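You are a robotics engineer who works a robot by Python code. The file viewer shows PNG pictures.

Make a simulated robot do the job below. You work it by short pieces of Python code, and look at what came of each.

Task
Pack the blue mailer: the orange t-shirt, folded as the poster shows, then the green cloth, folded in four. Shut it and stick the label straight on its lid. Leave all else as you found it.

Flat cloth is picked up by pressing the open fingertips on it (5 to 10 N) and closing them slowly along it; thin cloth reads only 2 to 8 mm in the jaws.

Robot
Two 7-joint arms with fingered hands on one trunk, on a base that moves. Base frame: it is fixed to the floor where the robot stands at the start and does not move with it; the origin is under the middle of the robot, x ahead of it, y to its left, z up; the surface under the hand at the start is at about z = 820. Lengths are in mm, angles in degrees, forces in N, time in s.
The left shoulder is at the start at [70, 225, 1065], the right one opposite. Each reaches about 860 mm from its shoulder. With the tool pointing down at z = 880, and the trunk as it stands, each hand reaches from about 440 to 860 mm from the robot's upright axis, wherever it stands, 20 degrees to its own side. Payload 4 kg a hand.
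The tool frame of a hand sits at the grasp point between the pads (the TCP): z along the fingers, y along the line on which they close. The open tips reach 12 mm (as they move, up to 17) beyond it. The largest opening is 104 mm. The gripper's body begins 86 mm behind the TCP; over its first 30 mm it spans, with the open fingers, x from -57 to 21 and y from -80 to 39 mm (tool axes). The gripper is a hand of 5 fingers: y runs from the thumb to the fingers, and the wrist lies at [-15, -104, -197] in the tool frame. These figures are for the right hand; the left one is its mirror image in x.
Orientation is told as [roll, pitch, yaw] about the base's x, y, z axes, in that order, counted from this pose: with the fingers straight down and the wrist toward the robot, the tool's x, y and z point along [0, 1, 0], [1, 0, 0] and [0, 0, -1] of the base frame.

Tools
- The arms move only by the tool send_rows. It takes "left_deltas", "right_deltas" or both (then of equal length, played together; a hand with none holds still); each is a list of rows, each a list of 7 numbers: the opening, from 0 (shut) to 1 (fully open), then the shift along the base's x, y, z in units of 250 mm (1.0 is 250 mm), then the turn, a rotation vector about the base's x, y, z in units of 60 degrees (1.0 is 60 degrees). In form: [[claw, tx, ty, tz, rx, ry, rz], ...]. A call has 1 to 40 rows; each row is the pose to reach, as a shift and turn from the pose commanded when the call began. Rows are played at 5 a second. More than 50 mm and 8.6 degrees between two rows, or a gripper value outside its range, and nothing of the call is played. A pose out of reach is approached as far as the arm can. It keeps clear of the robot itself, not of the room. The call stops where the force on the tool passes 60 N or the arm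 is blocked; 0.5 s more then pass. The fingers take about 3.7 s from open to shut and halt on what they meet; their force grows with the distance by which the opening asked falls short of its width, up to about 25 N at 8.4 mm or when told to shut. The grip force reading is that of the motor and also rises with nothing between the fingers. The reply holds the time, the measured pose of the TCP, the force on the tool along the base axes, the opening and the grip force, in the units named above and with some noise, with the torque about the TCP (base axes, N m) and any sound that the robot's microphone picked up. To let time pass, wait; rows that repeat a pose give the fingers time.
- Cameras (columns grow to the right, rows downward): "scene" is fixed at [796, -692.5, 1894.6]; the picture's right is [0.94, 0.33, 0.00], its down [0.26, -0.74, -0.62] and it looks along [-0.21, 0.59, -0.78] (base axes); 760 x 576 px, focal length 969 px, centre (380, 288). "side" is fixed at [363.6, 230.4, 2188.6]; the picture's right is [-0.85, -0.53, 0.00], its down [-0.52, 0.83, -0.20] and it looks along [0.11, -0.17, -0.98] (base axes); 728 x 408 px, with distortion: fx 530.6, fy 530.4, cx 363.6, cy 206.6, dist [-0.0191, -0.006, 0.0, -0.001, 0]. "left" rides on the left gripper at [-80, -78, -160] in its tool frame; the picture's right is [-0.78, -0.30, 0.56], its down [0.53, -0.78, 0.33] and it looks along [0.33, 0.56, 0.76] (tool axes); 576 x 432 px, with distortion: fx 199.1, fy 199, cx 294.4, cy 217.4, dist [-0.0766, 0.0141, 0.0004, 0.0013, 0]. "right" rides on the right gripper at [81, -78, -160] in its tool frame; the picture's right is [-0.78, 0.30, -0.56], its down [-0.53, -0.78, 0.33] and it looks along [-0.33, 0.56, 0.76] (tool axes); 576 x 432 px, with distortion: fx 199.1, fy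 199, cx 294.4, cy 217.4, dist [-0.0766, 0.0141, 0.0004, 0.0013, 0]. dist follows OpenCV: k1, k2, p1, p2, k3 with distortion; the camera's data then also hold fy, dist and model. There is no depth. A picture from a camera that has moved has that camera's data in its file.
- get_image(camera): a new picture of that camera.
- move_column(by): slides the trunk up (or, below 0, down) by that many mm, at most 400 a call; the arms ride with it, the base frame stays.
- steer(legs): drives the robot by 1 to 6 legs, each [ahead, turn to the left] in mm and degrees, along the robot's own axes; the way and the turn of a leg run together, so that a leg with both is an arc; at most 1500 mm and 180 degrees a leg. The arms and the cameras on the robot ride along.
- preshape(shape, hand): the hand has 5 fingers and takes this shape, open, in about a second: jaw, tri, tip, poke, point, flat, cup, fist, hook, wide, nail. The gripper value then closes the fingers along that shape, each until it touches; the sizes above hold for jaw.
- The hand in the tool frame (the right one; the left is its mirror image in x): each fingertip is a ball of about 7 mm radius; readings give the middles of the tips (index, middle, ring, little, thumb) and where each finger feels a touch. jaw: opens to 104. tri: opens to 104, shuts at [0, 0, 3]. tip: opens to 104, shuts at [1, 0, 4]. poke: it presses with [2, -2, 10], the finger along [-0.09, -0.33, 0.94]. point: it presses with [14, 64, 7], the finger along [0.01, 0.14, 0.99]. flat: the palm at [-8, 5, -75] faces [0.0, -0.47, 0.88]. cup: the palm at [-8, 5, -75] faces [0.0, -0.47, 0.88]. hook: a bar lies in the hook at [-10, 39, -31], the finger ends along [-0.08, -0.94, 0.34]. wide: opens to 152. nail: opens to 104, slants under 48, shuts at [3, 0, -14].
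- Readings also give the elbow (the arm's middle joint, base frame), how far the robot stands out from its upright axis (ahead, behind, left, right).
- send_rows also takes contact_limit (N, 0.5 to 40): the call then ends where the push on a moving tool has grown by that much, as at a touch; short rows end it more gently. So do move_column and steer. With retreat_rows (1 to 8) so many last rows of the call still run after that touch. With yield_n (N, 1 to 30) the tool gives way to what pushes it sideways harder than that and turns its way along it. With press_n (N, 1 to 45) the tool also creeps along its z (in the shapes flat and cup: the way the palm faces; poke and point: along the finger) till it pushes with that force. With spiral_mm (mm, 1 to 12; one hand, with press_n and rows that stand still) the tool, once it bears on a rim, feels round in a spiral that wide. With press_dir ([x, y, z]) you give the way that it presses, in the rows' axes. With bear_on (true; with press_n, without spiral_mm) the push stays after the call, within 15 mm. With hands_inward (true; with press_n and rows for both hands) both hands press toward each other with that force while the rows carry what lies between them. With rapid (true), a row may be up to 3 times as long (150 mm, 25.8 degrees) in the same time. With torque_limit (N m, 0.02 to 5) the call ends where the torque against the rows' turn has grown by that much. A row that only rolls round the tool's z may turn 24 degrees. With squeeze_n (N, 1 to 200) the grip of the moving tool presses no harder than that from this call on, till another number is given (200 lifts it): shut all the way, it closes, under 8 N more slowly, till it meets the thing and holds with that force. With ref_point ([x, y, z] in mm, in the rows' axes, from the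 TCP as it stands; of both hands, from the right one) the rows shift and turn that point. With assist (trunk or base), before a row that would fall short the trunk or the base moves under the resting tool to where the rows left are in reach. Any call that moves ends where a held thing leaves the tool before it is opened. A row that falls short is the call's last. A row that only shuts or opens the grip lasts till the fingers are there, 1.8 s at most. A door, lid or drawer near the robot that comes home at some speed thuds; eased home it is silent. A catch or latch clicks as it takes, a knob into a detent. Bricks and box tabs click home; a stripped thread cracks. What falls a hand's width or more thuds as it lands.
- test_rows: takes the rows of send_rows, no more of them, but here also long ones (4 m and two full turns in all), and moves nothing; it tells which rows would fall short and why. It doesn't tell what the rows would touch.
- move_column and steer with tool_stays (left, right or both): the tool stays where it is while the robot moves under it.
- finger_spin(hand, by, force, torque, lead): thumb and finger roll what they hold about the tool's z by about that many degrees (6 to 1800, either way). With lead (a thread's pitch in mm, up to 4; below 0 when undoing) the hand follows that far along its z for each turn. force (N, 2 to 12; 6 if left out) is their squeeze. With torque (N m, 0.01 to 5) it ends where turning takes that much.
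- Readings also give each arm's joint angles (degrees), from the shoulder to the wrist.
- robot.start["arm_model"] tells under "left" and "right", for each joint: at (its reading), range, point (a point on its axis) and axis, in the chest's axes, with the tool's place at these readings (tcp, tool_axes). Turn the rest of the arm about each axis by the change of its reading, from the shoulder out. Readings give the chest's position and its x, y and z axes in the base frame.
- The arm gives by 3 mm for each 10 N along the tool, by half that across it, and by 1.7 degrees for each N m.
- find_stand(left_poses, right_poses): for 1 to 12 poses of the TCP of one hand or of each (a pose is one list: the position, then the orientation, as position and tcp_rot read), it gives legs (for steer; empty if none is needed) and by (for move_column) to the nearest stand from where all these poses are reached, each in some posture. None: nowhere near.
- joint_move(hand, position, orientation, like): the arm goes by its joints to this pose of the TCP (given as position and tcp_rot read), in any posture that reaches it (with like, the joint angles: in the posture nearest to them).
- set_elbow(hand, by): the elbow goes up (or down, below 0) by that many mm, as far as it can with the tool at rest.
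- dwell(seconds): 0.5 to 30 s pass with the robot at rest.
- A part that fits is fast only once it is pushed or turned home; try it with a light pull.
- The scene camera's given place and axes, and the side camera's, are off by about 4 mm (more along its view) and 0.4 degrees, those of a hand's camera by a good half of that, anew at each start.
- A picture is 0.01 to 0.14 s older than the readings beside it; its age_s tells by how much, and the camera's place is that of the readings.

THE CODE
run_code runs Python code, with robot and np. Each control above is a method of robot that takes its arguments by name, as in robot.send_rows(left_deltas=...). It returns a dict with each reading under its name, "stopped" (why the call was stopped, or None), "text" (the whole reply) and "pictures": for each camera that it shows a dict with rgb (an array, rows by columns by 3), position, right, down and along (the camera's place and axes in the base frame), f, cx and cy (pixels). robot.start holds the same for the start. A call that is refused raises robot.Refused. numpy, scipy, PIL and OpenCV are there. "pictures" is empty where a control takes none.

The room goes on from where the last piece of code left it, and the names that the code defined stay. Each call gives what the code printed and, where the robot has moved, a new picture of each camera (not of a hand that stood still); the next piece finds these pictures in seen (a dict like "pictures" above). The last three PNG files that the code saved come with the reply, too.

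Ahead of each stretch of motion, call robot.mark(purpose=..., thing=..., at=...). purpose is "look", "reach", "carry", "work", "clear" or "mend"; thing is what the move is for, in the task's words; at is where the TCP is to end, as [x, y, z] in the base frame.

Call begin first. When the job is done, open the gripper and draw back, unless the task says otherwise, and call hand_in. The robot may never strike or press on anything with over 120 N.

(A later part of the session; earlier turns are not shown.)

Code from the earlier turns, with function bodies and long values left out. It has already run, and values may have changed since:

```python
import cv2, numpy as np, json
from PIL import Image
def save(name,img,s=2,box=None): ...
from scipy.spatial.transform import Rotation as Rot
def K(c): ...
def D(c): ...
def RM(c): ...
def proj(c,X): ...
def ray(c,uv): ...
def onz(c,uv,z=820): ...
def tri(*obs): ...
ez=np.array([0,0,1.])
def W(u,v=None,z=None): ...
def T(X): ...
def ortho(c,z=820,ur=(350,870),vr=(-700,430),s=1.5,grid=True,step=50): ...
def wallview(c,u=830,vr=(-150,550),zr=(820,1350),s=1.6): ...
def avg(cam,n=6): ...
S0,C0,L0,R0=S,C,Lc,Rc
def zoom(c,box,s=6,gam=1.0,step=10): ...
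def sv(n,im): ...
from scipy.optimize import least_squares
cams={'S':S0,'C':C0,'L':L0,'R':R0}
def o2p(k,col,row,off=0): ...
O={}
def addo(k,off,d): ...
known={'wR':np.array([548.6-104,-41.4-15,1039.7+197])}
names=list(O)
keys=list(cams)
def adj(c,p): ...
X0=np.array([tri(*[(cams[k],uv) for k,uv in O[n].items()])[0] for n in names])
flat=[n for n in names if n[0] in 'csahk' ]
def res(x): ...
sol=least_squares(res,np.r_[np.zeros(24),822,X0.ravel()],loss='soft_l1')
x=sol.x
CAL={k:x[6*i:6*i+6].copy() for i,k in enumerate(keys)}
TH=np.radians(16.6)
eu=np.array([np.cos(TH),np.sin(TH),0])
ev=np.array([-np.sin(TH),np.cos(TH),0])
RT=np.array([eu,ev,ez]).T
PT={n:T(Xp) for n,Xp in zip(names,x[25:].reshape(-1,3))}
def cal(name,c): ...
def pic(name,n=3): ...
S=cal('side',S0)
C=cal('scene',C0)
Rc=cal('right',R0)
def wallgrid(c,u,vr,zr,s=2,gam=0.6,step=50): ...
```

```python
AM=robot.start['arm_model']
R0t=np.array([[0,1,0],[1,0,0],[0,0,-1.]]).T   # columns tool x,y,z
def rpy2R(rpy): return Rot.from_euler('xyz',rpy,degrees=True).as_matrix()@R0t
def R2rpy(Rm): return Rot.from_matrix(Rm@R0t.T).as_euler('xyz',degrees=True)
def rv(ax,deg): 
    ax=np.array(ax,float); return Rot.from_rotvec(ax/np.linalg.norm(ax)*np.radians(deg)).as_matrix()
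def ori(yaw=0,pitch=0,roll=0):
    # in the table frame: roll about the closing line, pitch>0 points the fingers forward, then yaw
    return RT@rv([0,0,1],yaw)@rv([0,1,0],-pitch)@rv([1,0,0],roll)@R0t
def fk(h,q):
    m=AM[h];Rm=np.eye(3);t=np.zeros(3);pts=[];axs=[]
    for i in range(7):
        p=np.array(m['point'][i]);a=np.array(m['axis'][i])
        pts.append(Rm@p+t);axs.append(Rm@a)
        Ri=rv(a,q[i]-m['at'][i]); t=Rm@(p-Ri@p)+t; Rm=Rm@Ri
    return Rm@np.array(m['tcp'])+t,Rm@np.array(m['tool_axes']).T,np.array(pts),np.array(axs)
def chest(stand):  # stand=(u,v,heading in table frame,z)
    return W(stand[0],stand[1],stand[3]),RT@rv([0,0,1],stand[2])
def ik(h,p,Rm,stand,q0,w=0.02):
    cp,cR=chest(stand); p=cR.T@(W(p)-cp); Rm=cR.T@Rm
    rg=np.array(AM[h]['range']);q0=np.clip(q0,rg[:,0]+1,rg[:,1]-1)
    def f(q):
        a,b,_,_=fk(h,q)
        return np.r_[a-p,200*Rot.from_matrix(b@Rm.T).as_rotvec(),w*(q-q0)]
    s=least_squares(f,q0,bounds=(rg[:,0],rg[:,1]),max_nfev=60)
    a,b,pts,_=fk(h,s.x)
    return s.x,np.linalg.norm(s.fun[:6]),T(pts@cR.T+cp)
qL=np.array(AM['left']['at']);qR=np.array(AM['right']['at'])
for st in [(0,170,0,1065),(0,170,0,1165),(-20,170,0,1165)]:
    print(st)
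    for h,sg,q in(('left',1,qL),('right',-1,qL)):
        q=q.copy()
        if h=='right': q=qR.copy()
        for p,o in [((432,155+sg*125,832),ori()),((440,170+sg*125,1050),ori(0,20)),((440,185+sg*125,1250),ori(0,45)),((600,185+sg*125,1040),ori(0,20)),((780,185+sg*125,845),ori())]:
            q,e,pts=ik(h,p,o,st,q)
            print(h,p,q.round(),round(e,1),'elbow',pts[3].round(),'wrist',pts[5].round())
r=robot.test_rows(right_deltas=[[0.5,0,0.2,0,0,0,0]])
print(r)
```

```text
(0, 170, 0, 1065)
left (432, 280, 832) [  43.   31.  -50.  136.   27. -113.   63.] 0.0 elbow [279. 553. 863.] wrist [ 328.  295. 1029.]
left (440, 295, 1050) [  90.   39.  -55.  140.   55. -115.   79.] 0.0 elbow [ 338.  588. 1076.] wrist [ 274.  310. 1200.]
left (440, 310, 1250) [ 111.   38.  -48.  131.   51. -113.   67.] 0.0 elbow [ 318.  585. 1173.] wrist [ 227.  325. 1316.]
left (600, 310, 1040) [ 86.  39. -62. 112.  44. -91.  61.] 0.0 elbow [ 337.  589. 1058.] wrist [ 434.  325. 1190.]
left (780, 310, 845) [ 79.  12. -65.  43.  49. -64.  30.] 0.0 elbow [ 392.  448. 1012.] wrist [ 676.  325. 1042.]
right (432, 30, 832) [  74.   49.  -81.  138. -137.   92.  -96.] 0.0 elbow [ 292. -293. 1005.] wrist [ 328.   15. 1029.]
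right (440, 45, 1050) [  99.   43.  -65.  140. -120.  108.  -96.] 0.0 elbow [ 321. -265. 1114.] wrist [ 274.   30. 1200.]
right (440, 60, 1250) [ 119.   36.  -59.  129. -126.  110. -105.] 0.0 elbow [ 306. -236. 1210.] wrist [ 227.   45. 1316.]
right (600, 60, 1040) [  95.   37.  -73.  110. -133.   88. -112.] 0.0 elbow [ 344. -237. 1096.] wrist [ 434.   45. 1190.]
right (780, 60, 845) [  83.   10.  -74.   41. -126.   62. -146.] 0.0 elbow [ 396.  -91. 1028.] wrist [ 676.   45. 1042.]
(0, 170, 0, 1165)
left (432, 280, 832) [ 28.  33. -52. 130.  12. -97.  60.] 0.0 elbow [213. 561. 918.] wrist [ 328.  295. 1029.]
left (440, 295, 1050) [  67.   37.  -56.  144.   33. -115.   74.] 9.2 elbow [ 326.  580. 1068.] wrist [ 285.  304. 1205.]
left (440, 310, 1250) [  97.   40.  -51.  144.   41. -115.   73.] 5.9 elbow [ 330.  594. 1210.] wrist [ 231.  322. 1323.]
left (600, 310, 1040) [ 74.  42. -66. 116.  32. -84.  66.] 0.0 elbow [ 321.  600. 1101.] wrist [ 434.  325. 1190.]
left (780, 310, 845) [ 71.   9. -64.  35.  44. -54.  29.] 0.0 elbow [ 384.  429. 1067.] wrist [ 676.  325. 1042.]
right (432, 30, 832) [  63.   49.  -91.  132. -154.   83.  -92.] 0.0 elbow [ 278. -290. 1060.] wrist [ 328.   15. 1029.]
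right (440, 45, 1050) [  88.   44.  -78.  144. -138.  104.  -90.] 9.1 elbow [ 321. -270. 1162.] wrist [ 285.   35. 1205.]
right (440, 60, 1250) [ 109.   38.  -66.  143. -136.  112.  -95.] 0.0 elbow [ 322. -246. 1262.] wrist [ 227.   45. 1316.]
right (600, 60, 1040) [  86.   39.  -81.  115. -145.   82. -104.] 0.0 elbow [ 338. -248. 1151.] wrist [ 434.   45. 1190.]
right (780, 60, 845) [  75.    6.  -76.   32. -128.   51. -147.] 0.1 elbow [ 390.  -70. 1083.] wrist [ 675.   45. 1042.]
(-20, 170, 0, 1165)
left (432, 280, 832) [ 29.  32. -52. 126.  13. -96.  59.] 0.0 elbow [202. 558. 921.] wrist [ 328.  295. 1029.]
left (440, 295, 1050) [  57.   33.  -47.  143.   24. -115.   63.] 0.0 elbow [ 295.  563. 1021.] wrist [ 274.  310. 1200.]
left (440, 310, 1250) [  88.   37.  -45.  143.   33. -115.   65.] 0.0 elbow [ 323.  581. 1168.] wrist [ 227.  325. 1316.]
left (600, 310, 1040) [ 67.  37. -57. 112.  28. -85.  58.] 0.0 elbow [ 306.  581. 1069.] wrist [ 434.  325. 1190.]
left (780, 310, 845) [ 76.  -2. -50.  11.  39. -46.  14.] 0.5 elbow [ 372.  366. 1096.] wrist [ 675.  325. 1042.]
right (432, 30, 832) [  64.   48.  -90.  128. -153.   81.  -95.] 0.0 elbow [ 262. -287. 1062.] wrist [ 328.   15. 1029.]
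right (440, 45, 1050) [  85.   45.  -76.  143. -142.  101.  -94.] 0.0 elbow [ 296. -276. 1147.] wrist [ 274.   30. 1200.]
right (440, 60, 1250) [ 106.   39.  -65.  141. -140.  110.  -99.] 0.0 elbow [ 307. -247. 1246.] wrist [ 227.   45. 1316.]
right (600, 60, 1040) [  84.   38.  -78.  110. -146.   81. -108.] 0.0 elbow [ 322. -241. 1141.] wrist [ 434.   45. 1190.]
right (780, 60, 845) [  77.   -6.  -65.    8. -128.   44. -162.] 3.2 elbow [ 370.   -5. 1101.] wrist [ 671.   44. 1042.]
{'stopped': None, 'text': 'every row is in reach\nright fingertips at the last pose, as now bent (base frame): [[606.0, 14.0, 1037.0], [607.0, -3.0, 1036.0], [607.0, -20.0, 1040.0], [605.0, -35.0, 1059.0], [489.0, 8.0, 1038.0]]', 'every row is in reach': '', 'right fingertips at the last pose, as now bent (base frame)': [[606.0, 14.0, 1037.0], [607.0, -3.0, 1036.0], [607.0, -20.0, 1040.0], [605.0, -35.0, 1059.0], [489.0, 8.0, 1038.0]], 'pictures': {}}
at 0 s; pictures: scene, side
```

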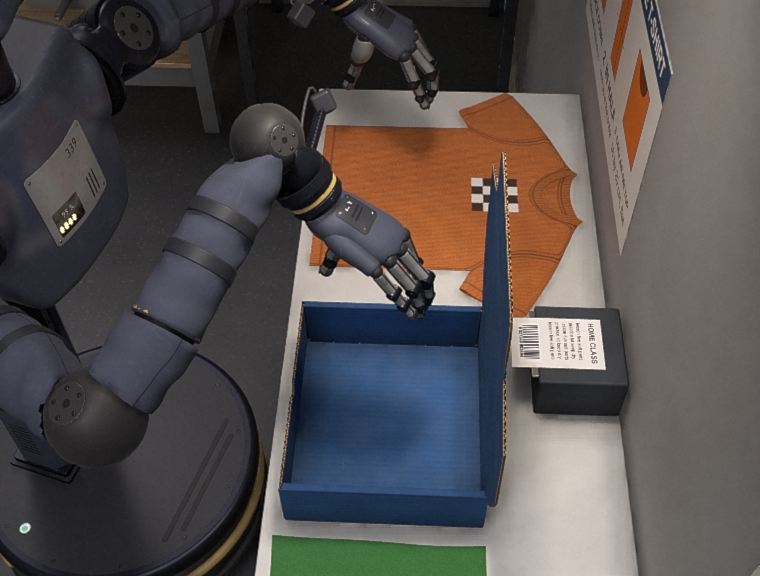

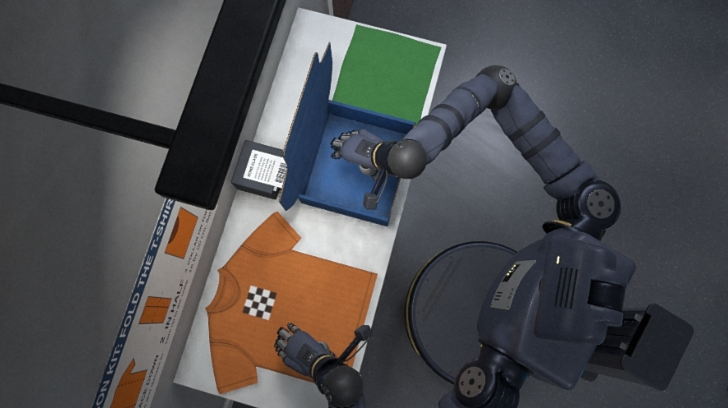

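```python
print('bench leg',T(onz(C,[[212,132],[245,118]],0)))
print('base rim',T(onz(S,[[405,310],[480,241]],250)))
for zz in (1500,1700,1900): print('lamp',zz,T(onz(S,[[213,209],[157,192],[283,0]],zz)).round().tolist())
qa=np.array([74,49,-81,138,-137,92,-96.]); qb=np.array([43,31,-50,136,27,-113,63.])
tests=[((0,170,0,1120),(432,30,832),ori()),((0,170,0,1120),(440,60,1250),ori(0,45)),((0,170,0,1120),(750,60,845),ori()),
((80,170,0,1120),(510,-25,832),ori(60)),((80,170,0,1120),(510,235,850),ori(60)),((80,170,0,1120),(510,-25,832),ori(80)),
((80,170,0,1120),(770,310,832),ori(45)),((80,170,0,1120),(770,310,832),ori(80)),((80,170,0,1120),(770,210,850),ori(80)),
((40,170,0,1120),(760,125,832),ori(45)),((40,170,0,1120),(430,125,850),ori(45))]
for st,p,o in tests:
    for q0 in (qa,qb):
        q,e,pts=ik('right',p,o,st,q0)
        print(st,p,q.round(),round(e,1),'elbow',pts[3].round())
def pose6(p,Rm): return [float(a) for a in np.r_[W(p),R2rpy(Rm)]]
r=robot.find_stand(left_poses=[pose6((432,280,832),ori()),pose6((440,310,1250),ori(0,45)),pose6((750,310,845),ori())],right_poses=[pose6((432,30,832),ori()),pose6((440,60,1250),ori(0,45)),pose6((750,60,845),ori())])
print(r['text'])
```

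```text
bench leg [[ -39.3 1180.4    0. ]
 [  47.9 1243.6    0. ]]
base rim [[ 272.8   59.1  250. ]
 [  67.9 -256.6  250. ]]
lamp 1500 [[643.0, 37.0, 1500.0], [723.0, 35.0, 1500.0], [644.0, -284.0, 1500.0]]
lamp 1700 [[577.0, 60.0, 1700.0], [634.0, 59.0, 1700.0], [578.0, -168.0, 1700.0]]
lamp 1900 [[510.0, 84.0, 1900.0], [544.0, 83.0, 1900.0], [511.0, -52.0, 1900.0]]
(0, 170, 0, 1120) (432, 30, 832) [  67.   49.  -87.  135. -147.   88.  -94.] 0.0 elbow [ 283. -292. 1033.]
(0, 170, 0, 1120) (432, 30, 832) [  35.   40.  -51.  135.   22. -100.   62.] 0.0 elbow [ 230. -255.  911.]
(0, 170, 0, 1120) (440, 60, 1250) [ 113.   37.  -61.  137. -131.  111. -100.] 0.0 elbow [ 317. -241. 1236.]
(0, 170, 0, 1120) (440, 60, 1250) [ 108.   35.  -56.  137.   46. -115.   76.] 0.0 elbow [ 333. -230. 1218.]
(0, 170, 0, 1120) (750, 60, 845) [  77.   16.  -79.   54. -129.   60. -136.] 0.0 elbow [ 386. -125. 1053.]
(0, 170, 0, 1120) (750, 60, 845) [ 66.  10. -49.  54.  30. -69.  32.] 0.0 elbow [373. -98. 996.]
(80, 170, 0, 1120) (510, -25, 832) [ 121.   58. -147.  125. -102.   20. -172.] 9.5 elbow [ 317. -329. 1201.]
(80, 170, 0, 1120) (510, -25, 832) [ 20.  50. -22. 123.  70. -77. -17.] 0.0 elbow [ 242. -304.  923.]
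(80, 170, 0, 1120) (510, 235, 850) [  74.   24.  -86.  114. -124.   61. -146.] 0.0 elbow [ 447. -172. 1034.]
(80, 170, 0, 1120) (510, 235, 850) [ 47.  16. -58. 114.  45. -83.  15.] 0.0 elbow [ 394. -131.  910.]
(80, 170, 0, 1120) (510, -25, 832) [ 119.   53. -147.  127. -113.   19. -172.] 52.6 elbow [ 339. -312. 1208.]
(80, 170, 0, 1120) (510, -25, 832) [ 25.  47. -23. 115.  81. -85. -39.] 0.1 elbow [ 265. -290.  918.]
(80, 170, 0, 1120) (770, 310, 832) [  85.   -9. -103.   39.  -90.   40. -172.] 12.2 elbow [ 472.   14. 1087.]
(80, 170, 0, 1120) (770, 310, 832) [ 70. -17. -45.  29.  44. -57. -11.] 0.1 elbow [ 447.   54. 1026.]
(80, 170, 0, 1120) (770, 310, 832) [  96.   -3. -125.   62.  -90.   17. -172.] 90.4 elbow [ 478.  -21. 1143.]
(80, 170, 0, 1120) (770, 310, 832) [ 78. -21. -38.   7.  66. -61. -64.] 23.6 elbow [ 451.   73. 1072.]
(80, 170, 0, 1120) (770, 210, 850) [ 104.    8. -132.   75.  -90.   12. -172.] 91.2 elbow [ 473.  -86. 1184.]
(80, 170, 0, 1120) (770, 210, 850) [ 78. -12. -27.  13.  58. -73. -68.] 0.5 elbow [ 468.   21. 1069.]
(40, 170, 0, 1120) (760, 125, 832) [  90.   17. -109.   61.  -90.   34. -172.] 27.8 elbow [ 431. -133. 1112.]
(40, 170, 0, 1120) (760, 125, 832) [ 64.   6. -40.  48.  52. -66. -22.] 0.0 elbow [412. -76. 987.]
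(40, 170, 0, 1120) (430, 125, 850) [  72.   44.  -88.  135. -134.   67. -129.] 0.0 elbow [ 350. -270. 1044.]
(40, 170, 0, 1120) (430, 125, 850) [ 40.  35. -54. 135.  41. -86.  30.] 0.0 elbow [ 298. -231.  913.]
legs: [[0.0, -90.0], [-375.0, 0.0], [0.0, 90.0]]
by: -100.0
at 0 s; pictures: scene, side
```

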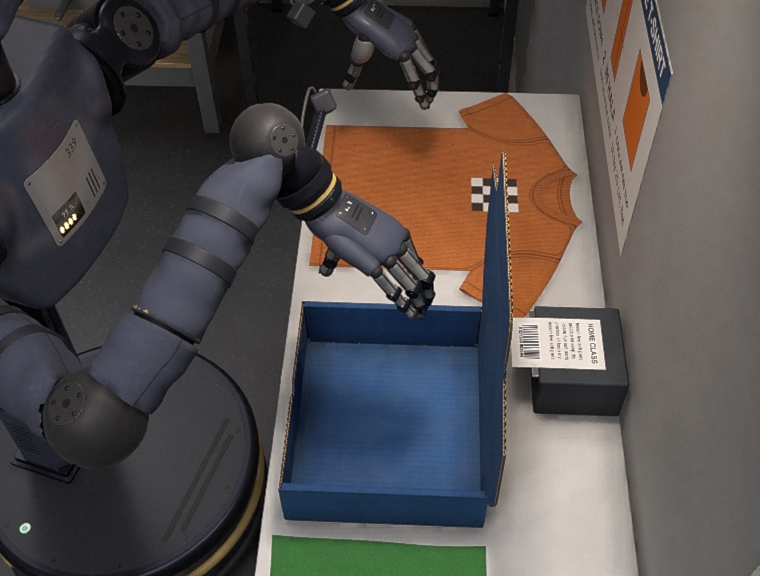

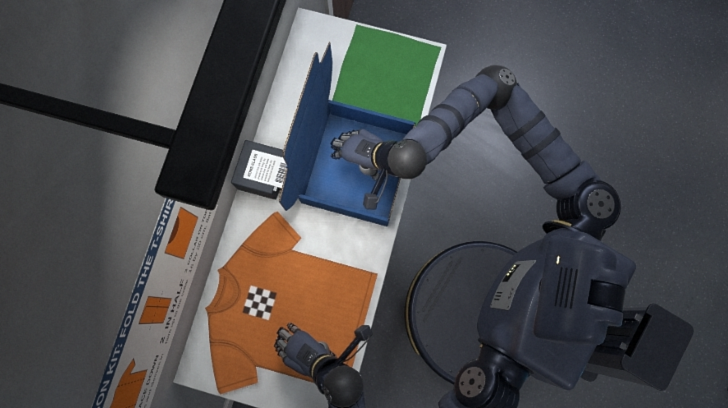

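```python
ST={}
def upd(r):
    ST.update({k:v for k,v in r.items() if k!='pictures'}); return r
upd(robot.start)
def pos(h): return T(ST[h+'_position'])
def rot(h): return rpy2R(ST[h+'_tcp_rot'])
def stand():
    x,y,hd=ST['robot x, y, heading'];c=ST['chest position'];p=T(c)
    ax=ST['chest axes'][0]
    return (p[0],p[1],np.degrees(np.arctan2(ax[1],ax[0])-TH),c[2])
def ypr(Rm):
    e=Rot.from_matrix(RT.T@Rm@R0t.T).as_euler('xyz',degrees=True); return np.array([e[2],-e[1],e[0]])
def tips(h): return T(np.array(ST[h+'_fingertips'])@rot(h).T+np.array(ST[h+'_position']))
def show(r=None,hands=('left','right')):
    if r is not None:
        upd(r); print('t',r.get('t'),'stopped:',r.get('stopped'))
        known=('position','tcp_rot','contact_force','ft_torque','gripper_width','grip_force','shape','fingertips','joint angles','elbow')
        for ln in r['text'].split('\n'):
            k=ln.split(':')[0]
            if k in('t','trunk travel left (down, up)','robot x, y, heading','stands out','chest position','chest axes'): continue
            if any(k==h+'_'+a for h in('left','right') for a in known): continue
            print('  >',ln)
    print('stand',np.array(stand()))
    for h in hands:
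        print(h,pos(h),'ypr',ypr(rot(h)),'F',T(ST[h+'_contact_force']),'w',ST[h+'_gripper_width'],'g',ST[h+'_grip_force'],'elbow',T(ST[h+'_elbow']).round(),'q',np.round(ST[h+'_joint angles']))
robot.mark(purpose='reach',thing='orange t-shirt',at=[float(a) for a in W(432,272,832)])
show(robot.steer(legs=[[0,-41.5],[-206,0],[0,58]]))
show(robot.move_column(by=80))
```

```text
t 6.2 stopped: None
stand [-107.4  175.1    0.9 1064.7]
left [316.4 524.5 978. ] ypr [ 1. -0.  0.] F [ 0.5 -0.   0.8] w 103.7 g 0.0 elbow [  27.  718. 1001.] q [ 38.  74.  -6. 130.  74. -96.  40.]
right [ 441.9  142.4 1039.5] ypr [ 0.9 -0.   0. ] F [-0.5  0.4  0.8] w 103.7 g 0.1 elbow [ 276. -153. 1115.] q [  98.   23.  -69.   99. -116.  102. -111.]
t 7.7 stopped: None
stand [-106.9  175.3    0.9 1143.4]
left [ 317.   524.6 1057.8] ypr [ 0.9 -0.   0. ] F [-1.6 -0.7  0.5] w 103.7 g 0.0 elbow [  29.  719. 1081.] q [ 38.  74.  -6. 130.  74. -97.  40.]
right [ 442.6  142.5 1118.8] ypr [ 0.9 -0.   0. ] F [-1.4  0.9 -0.8] w 103.7 g 0.1 elbow [ 276. -153. 1195.] q [  98.   22.  -69.   99. -115.  102. -111.]
at 8 s; pictures: scene, right, left, side
```

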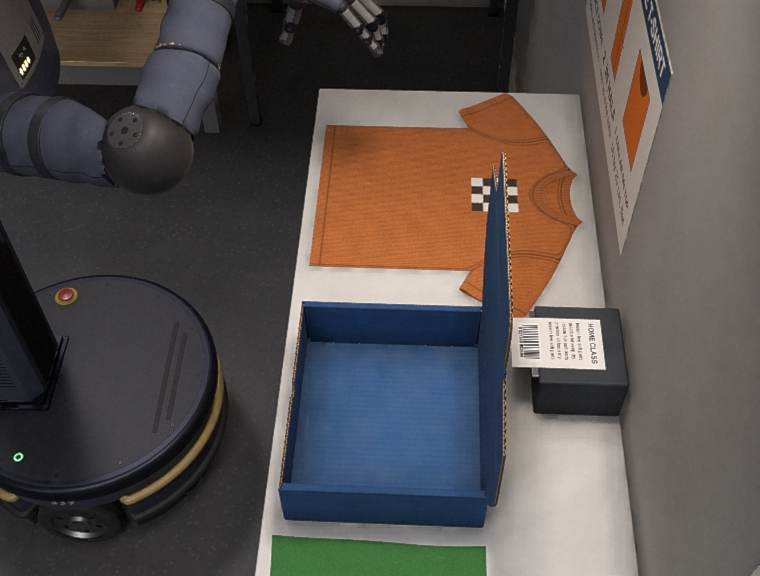

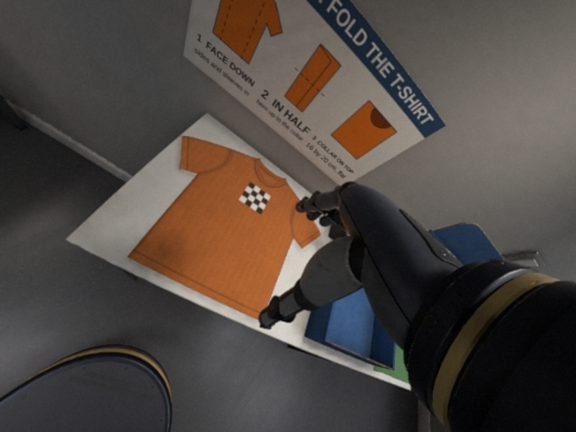

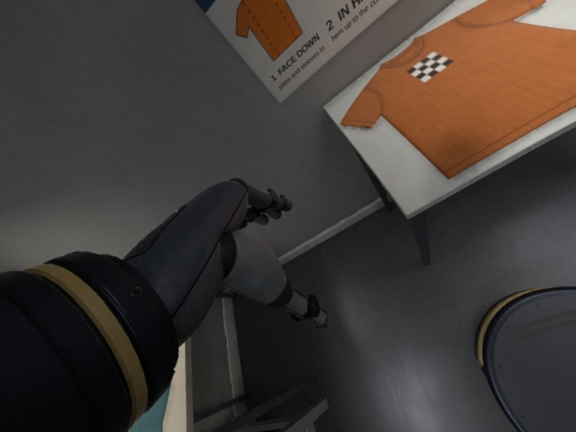

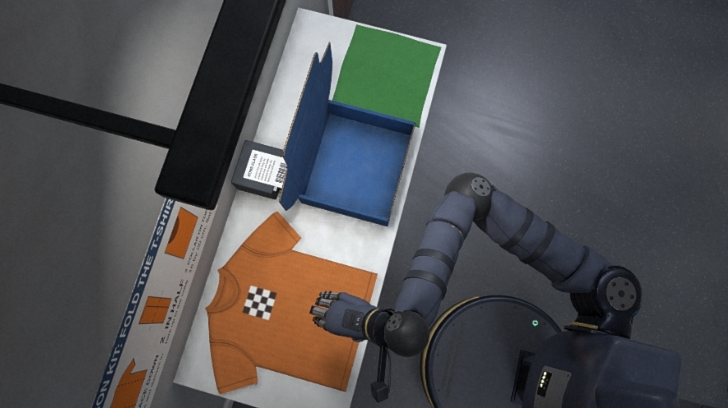

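```python
S1=pic('side',5);C1=pic('scene',5)
def q_(h): return np.array(ST[h+'_joint angles'])
def fkT(h,q,st=None):
    cp,cR=chest(st or stand());a,b,pts,_=fk(h,q)
    return T(cR@a+cp),cR@b,T(pts@cR.T+cp)
print(fkT('right',q_('right'))[0],pos('right'))
qt,e,pts=ik('right',(432,37,960),ori(),stand(),np.array([65,35,-65,110,30,-90,60.]))
print(qt,e,pts[3])
for s in np.linspace(0,1,9):
    p,Rm,pts=fkT('right',q_('right')*(1-s)+qt*s)
    print(round(s,2),p.round(),'wrist',pts[5].round(),'elbow',pts[3].round(),'cam',(p+T(Rm@[81,-78,-160])).round())
for p,o in [((432,37,832),ori()),((400,50,1050),ori(0,20)),((375,60,1230),ori(0,40)),((375,60,1230),ori(0,20))]:
    print(p,*[np.round(a,0) if np.ndim(a)<2 else a[3].round() for a in ik('right',p,o,stand(),qt)])
```

```text
[ 442.6  142.4 1119.3] [ 442.6  142.5 1118.8]
[ 65.6  40.  -58.  117.1  45.  -96.6  61.8] 0.0023287865717883773 [ 214.  -244.2 1044.4]
0.0 [ 443.  142. 1119.] wrist [ 339.  126. 1317.] elbow [ 276. -153. 1195.] cam [ 363.  222. 1279.]
0.12 [ 385.  248. 1123.] wrist [ 343.  112. 1296.] elbow [ 275. -165. 1173.] cam [ 366.  214. 1315.]
0.25 [ 335.  307. 1196.] wrist [ 346.   98. 1275.] elbow [ 271. -177. 1152.] cam [ 399.  175. 1326.]
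0.38 [ 344.  305. 1290.] wrist [ 347.   85. 1254.] elbow [ 266. -189. 1131.] cam [ 437.  133. 1284.]
0.5 [ 415.  257. 1337.] wrist [ 346.   71. 1234.] elbow [ 259. -200. 1111.] cam [ 441.  113. 1209.]
0.62 [ 501.  192. 1301.] wrist [ 344.   58. 1214.] elbow [ 250. -212. 1092.] cam [ 404.  116. 1148.]
0.75 [ 546.  132. 1193.] wrist [ 340.   46. 1194.] elbow [ 239. -223. 1075.] cam [ 361.  128. 1130.]
0.88 [ 521.   83. 1062.] wrist [ 334.   34. 1175.] elbow [ 227. -234. 1059.] cam [ 345.  131. 1133.]
1.0 [432.  37. 960.] wrist [ 328.   22. 1157.] elbow [ 214. -244. 1044.] cam [ 354.  118. 1120.]
(432, 37, 832) [ 53.  41. -66. 113.  31. -82.  65.] 0.0 [ 181. -250.  993.]
(400, 50, 1050) [  71.   40.  -57.  134.   34. -104.   69.] 0.0 [ 221. -246. 1068.]
(375, 60, 1230) [  92.   34.  -50.  135.   36. -114.   67.] 0.0 [ 250. -216. 1168.]
(375, 60, 1230) [ 101.   33.  -52.  121.   60. -115.   68.] 0.0 [ 245. -213. 1211.]
at 8 s; pictures: none, as the robot has not moved
```

```python
robot.mark(purpose='reach',thing='orange t-shirt',at=[float(a) for a in W(432,37,832)])
p6=pose6((432,37,960),ori())
try:
    show(robot.joint_move(hand='right',position=p6[:3],orientation=p6[3:],like=[float(a) for a in qt]))
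except robot.Refused as e: print('refused',e)
```

```text
t 13.0 stopped: None
stand [-107.5  175.3    0.9 1144.6]
left [ 316.6  524.6 1058. ] ypr [ 0.9 -0.   0. ] F [-0.9 -1.   1. ] w 103.7 g 0.1 elbow [  28.  719. 1083.] q [ 38.  74.  -6. 130.  74. -96.  40.]
right [432.   37.  959.6] ypr [ 0.   0.1 -0. ] F [ 0.4  1.3 -1.5] w 103.8 g 0.0 elbow [ 212. -241. 1037.] q [ 64.  39. -56. 117.  44. -98.  61.]
at 13 s; pictures: scene, right, side
```

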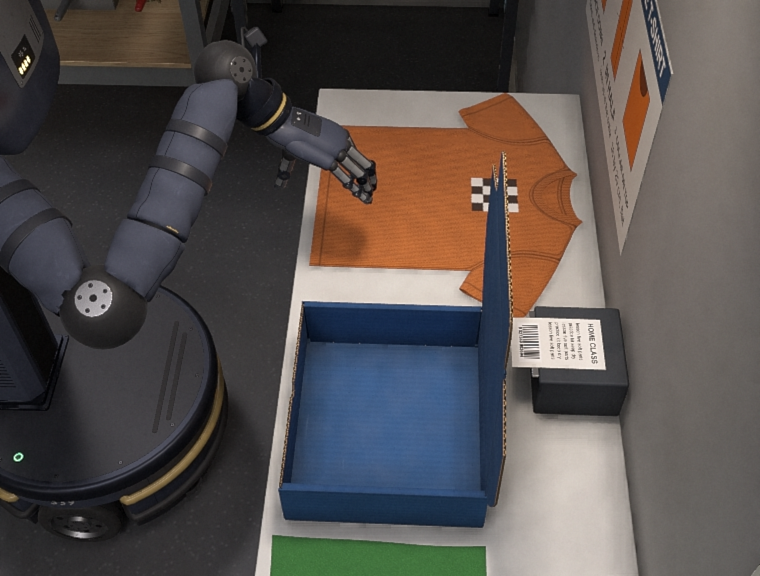

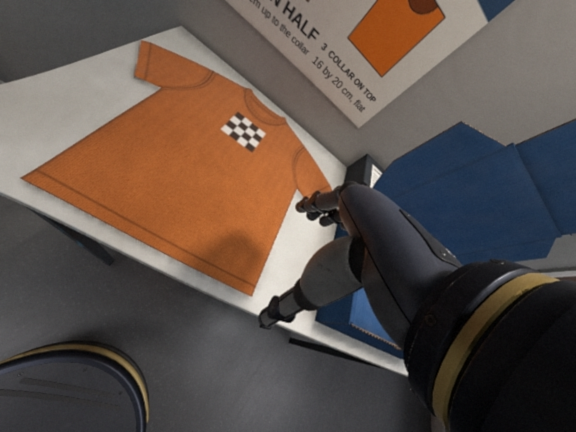

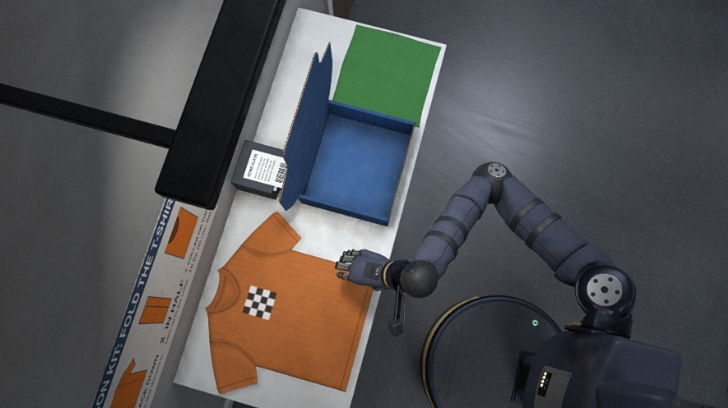

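```python
from scipy.interpolate import PchipInterpolator, CubicSpline
from scipy.spatial.transform import Slerp
CMD={h:[pos(h),rot(h),1.0] for h in('left','right')}
def sync(h,op=None):
    CMD[h][0]=pos(h);CMD[h][1]=rot(h)
    if op is not None: CMD[h][2]=op
def path(h,wps,n,ts=None,ease=True):
    """wps: (pos, R or None, opening mm or None); returns n absolute poses"""
    Ps=[CMD[h][0]];Rs=[CMD[h][1]];Os=[CMD[h][2]]
    for w in wps:
        Ps.append(np.array(w[0],float) if w[0] is not None else Ps[-1]);Rs.append(w[1] if len(w)>1 and w[1] is not None else Rs[-1]);Os.append(w[2]/104 if len(w)>2 and w[2] is not None else Os[-1])
    Ps=np.array(Ps)
    if ts is None:
        d=[max(np.linalg.norm(Ps[i+1]-Ps[i]),5*np.degrees(Rot.from_matrix(Rs[i+1]@Rs[i].T).magnitude()),1) for i in range(len(wps))]
        t=np.r_[0,np.cumsum(d)]/np.sum(d)
    else: t=np.r_[0,ts]/ts[-1]
    s=np.arange(1,n+1)/n
    if ease: s=0.45*s+0.55*(s*s*(3-2*s))
    s=np.clip(s,0,1)
    Pp=PchipInterpolator(t,Ps)(s);Rr=Slerp(t,Rot.from_matrix(np.array(Rs)))(s).as_matrix();Oo=np.interp(s,t,Os)
    return [(Pp[i],Rr[i],float(np.clip(Oo[i],0,1))) for i in range(n)]
def rows(h,poses):
    p0,R0_,_=CMD[h]
    return [[float(o)]+[float(a) for a in W(np.array(p)-p0)/250]+[float(a) for a in np.degrees(Rot.from_matrix(Rm@R0_.T).as_rotvec())/60] for p,Rm,o in poses]
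def test(L=None,R=None):
    kw={}
    if L: kw['left_deltas']=rows('left',L)
    if R: kw['right_deltas']=rows('right',R)
    t=robot.test_rows(**kw)['text']
    t='\n'.join(l for l in t.split('\n') if 'fingertips at the last' not in l)
    print('test:',t); return t.startswith('every row is in reach')
def go(L=None,R=None,check=True,**kw):
    if check and not test(L,R): print('NOT SENT'); return None
    a={}
    if L: a['left_deltas']=rows('left',L)
    if R: a['right_deltas']=rows('right',R)
    r=robot.send_rows(**a,**kw); show(r,[h for h,X in(('left',L),('right',R)) if X])
    for h,X in(('left',L),('right',R)):
        if X:
            if r['stopped'] or 'press_n' in kw or 'yield_n' in kw or 'retreat_rows' in kw: sync(h,X[-1][2])
            else: CMD[h]=[np.array(X[-1][0],float),X[-1][1],X[-1][2]]
    return r
def mark(p,t,at): robot.mark(purpose=p,thing=t,at=[round(float(a),1) for a in W(at)])
mark('reach','orange t-shirt',(432,273,836))
L=path('left',[((415,310,930),ori(),60),((432,273,848),ori(),46)],14)
R=path('right',[((432,37,848),ori(),46)],14)
go(L,R)
print(np.array(ST['left_fingertips']),np.array(ST['right_fingertips']))
```

```text
test: every row is in reach
t 16.2 stopped: None
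  > left joints allow a turn about the tool's z of: [220.0, -110.0]
  > right joints allow a turn about the tool's z of: [110.0, -220.0]
stand [-107.2  175.1    0.9 1144.4]
left [432.  272.4 847.5] ypr [-0.   0.1  0.3] F [ 0.3 -0.6  0.3] w 46.4 g 0.2 elbow [190. 554. 965.] q [ 51.  30. -61. 110.  26. -90.  61.]
right [431.8  36.7 848. ] ypr [0.1 0.1 0. ] F [0.1 2.4 1.8] w 46.6 g 0.1 elbow [ 182. -248.  993.] q [ 52.  41. -63. 114.  32. -85.  63.]
[[ -6.3  29.7   3.1]
 [ 10.9  29.6   4.6]
 [ 28.3  30.3   0.9]
 [ 42.4  32.8 -12.3]
 [  0.2 -30.1   2.2]] [[  5.8  30.5   3.9]
 [-11.6  30.9   3.9]
 [-27.6  30.7  -0.2]
 [-43.2  33.5 -11.7]
 [ -0.1 -30.9   3.2]]
at 16 s; pictures: scene, right, left, side
```

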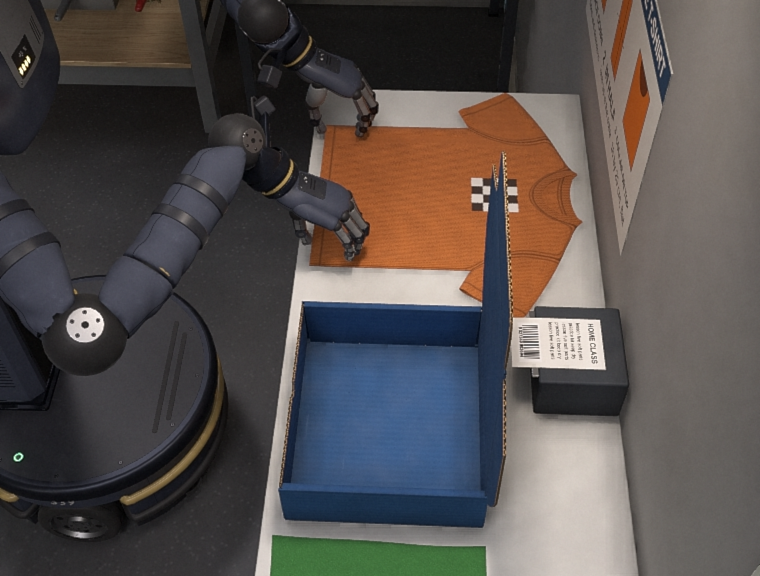

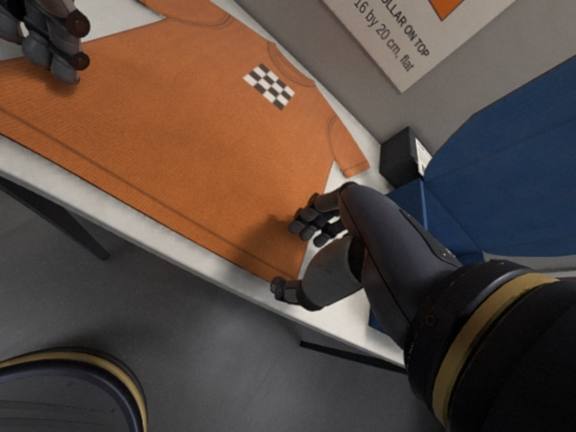

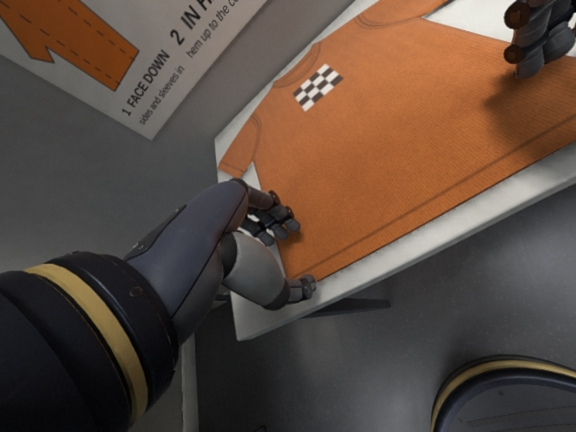

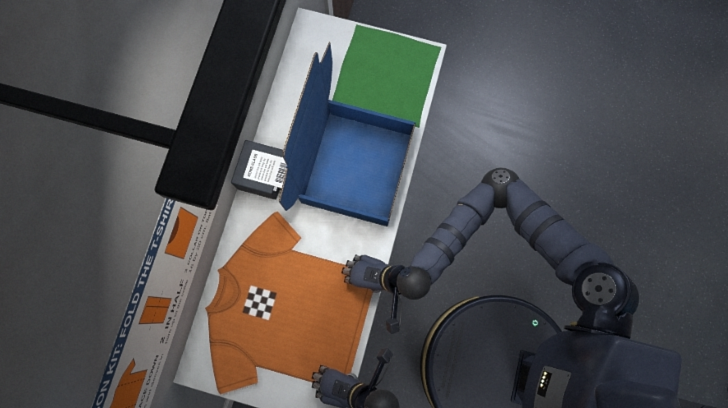

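```python
def hold(h,n,op=None):
    return [(CMD[h][0].copy(),CMD[h][1],CMD[h][2] if op is None else op/104)]*n
def down(h,z,n,nh):
    p=CMD[h][0].copy();p[2]=z
    X=path(h,[(p,)],n); return X+[X[-1]]*nh
r=go(down('left',839,2,5),down('right',839,2,5),press_n=7)
print(tips('left'),tips('right'))
```

```text
test: every row is in reach
t 18.1 stopped: None
  > left_mean force: [0.88, -1.64, 5.4]
  > right_mean force: [-2.28, -0.01, 2.57]
  > left joints allow a turn about the tool's z of: [220.0, -40.0]
  > right joints allow a turn about the tool's z of: [110.0, -220.0]
stand [-108.7  175.1    0.9 1144.6]
left [431.8 272.7 833.4] ypr [ 0.1  0.6 -0. ] F [-0.1 -1.3  6.5] w 45.0 g 0.1 elbow [184. 555. 958.] q [ 49.  30. -61. 110.  24. -88.  62.]
right [432.4  37.1 832.7] ypr [-0.   0.7  0.1] F [-2.3  0.4  6.1] w 46.4 g 0.0 elbow [ 178. -247.  986.] q [ 51.  41. -64. 113.  29. -82.  64.]
[[461.2 266.9 828.9]
 [461.4 283.7 829.1]
 [462.1 301.1 832.8]
 [464.4 315.2 846. ]
 [400.6 272.4 830.2]] [[463.   42.9 829.2]
 [461.9  26.2 829.8]
 [463.1   9.5 833.2]
 [465.8  -6.1 844.7]
 [401.6  37.  829.1]]
at 18 s; pictures: scene, right, left, side
```

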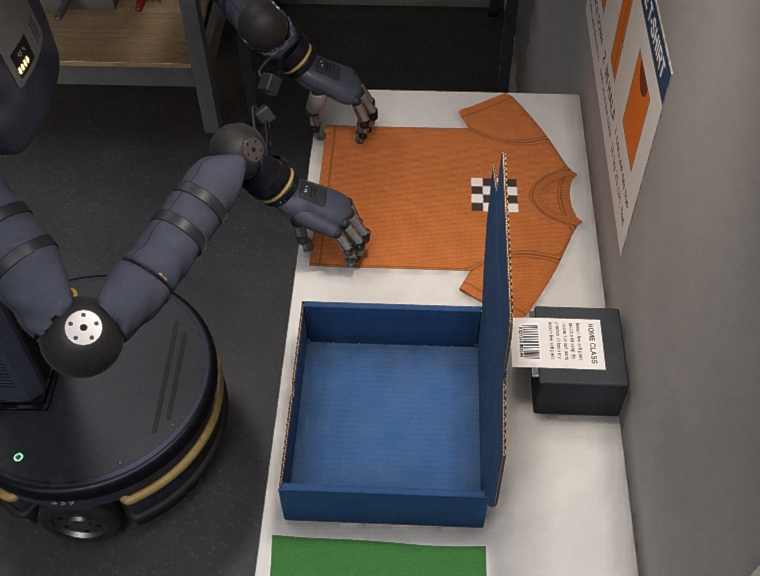

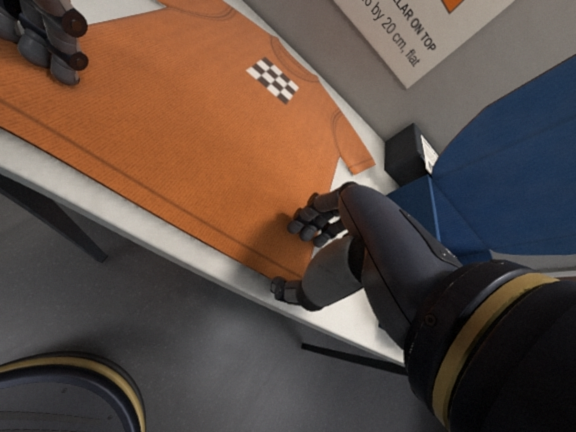

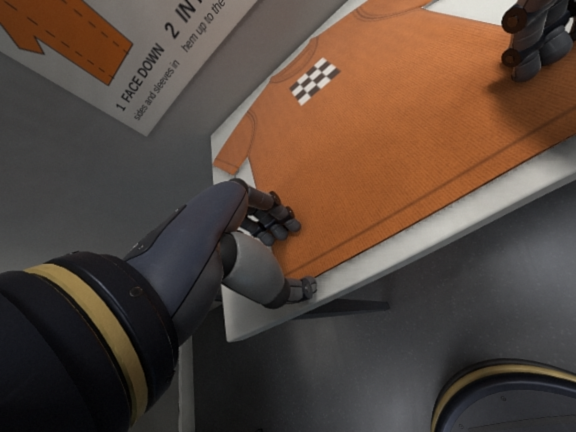

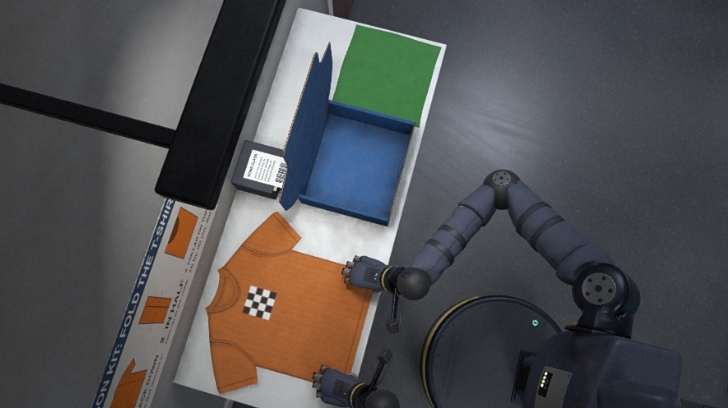

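```python
mark('work','orange t-shirt',(432,273,833))
def closing(h,w0,pitch=None,step=4.2,pre=2,post=3,Rm=None):
    p=CMD[h][0].copy();Rm=CMD[h][1] if Rm is None else Rm
    n=int(w0//step)
    ws=[w0]*pre+list(np.linspace(w0,0,n+1)[1:])+[0]*post
    return [(p,Rm,w/104) for w in ws]
r=go(closing('left',46,Rm=ori(0,2.8)),closing('right',46,Rm=ori(0,2.4)),press_n=7)
print(r['text'])
```

```text
test: every row is in reach
t 23.4 stopped: None
  > left_mean force: [-0.34, -0.44, 6.96]
  > right_mean force: [-1.74, -0.43, 6.96]
  > left joints allow a turn about the tool's z of: [220.0, -40.0]
  > right joints allow a turn about the tool's z of: [110.0, -220.0]
stand [-108.8  175.2    0.9 1144.5]
left [431.5 273.5 832.7] ypr [ 0.2  2.7 -0.1] F [-0.8  0.8  8.2] w 7.0 g 25.2 elbow [180. 558. 955.] q [ 48.  31. -62. 111.  22. -87.  62.]
right [431.9  37.3 832.3] ypr [0.1 2.  0.1] F [-2.3 -1.7  7.6] w 7.8 g 25.3 elbow [ 174. -249.  984.] q [ 50.  41. -64. 114.  27. -82.  64.]
t: 23.4
left_position: [335.4, 385.4, 832.7]
left_tcp_rot: [-0.1, -2.7, 16.8]
left_contact_force: [-1.0, 0.5, 8.2]
left_mean force: [-0.34, -0.44, 6.96]
left_ft_torque: [0.1, -0.08, 0.15]
left_gripper_width: 7.0
left_grip_force: 25.2
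left_shape: jaw
left_fingertips: [[-6.5, 12.9, 4.1], [11.8, 8.8, 3.1], [26.7, 6.9, -0.1], [42.6, 9.0, -11.9], [-3.0, -1.7, 0.3]]
left_joint angles: [47.9, 30.7, -61.6, 111.0, 21.8, -86.9, 62.4]
left_elbow: [13.0, 586.0, 955.0]
right_position: [403.3, 159.1, 832.3]
right_tcp_rot: [0.1, -2.0, 16.7]
right_contact_force: [-1.7, -2.3, 7.6]
right_mean force: [-1.74, -0.43, 6.96]
right_ft_torque: [0.3, -0.08, 0.03]
right_gripper_width: 7.8
right_grip_force: 25.3
right_shape: jaw
right_fingertips: [[6.1, 10.9, 3.5], [-10.5, 11.7, 3.0], [-26.9, 7.3, -0.2], [-43.4, 9.3, -12.1], [0.5, -2.1, -0.6]]
right_joint angles: [50.1, 41.1, -63.8, 114.1, 27.4, -81.9, 64.3]
right_elbow: [238.0, -189.0, 984.0]
left joints allow a turn about the tool's z of: [220.0, -40.0]
right joints allow a turn about the tool's z of: [110.0, -220.0]
trunk travel left (down, up): [-640.0, 300.0]
robot x, y, heading: [-151.9, 137.7, 17.6]
stands out: [590.0, 270.0, 450.0, 500.0]
chest position: [-154.3, 136.8, 1144.5]
chest axes: [[0.9538, 0.3004, 0.0012], [-0.3004, 0.9538, 0.0], [-0.0011, -0.0003, 1.0]]
at 24 s; pictures: scene, right, left, side
```

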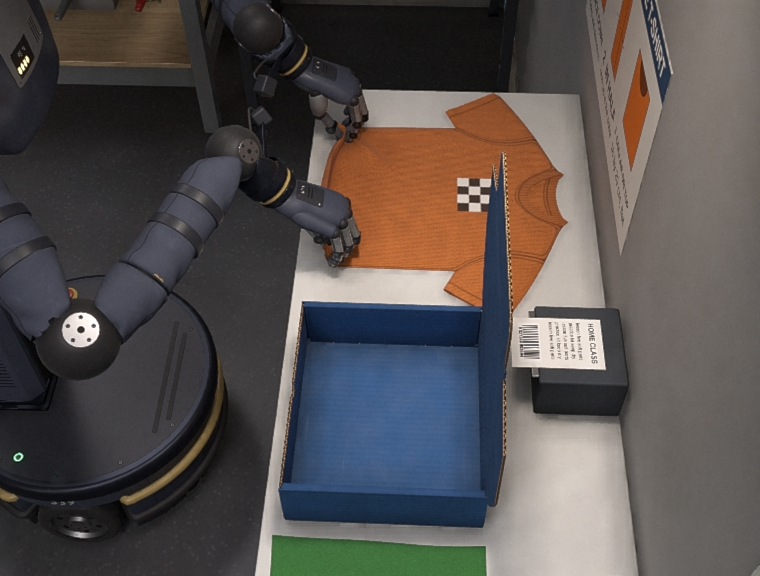

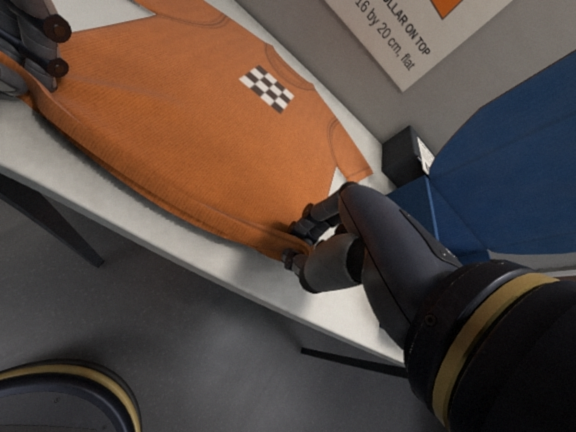

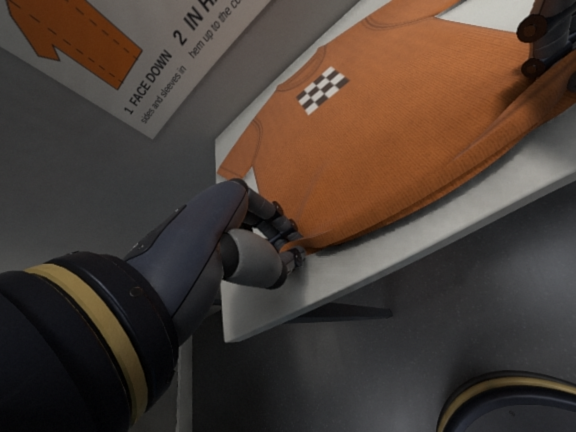

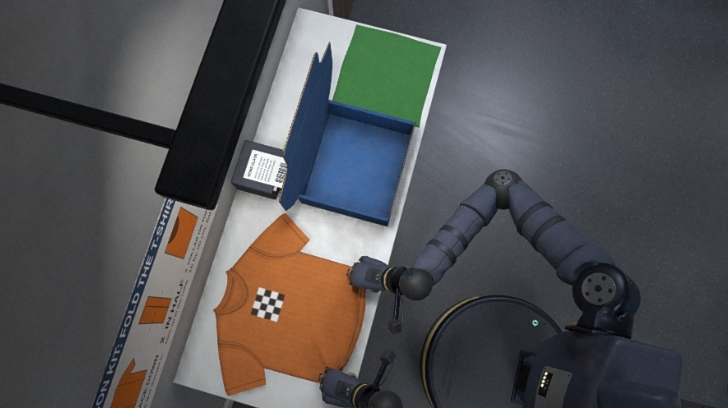

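```python
a=pic('right');b=pic('left');c=pic('scene');s=pic('side')
sv('a.png',np.hstack([zoom(a,(200,160,380,320),5,0.6),zoom(b,(220,150,400,310),5,0.6)]))
sv('b.png',np.hstack([zoom(c,(280,80,420,290),5,0.7),zoom(a,(0,0,180,210),5,0.6)]))
```

```text
at 24 s; pictures: a.png, b.png
```

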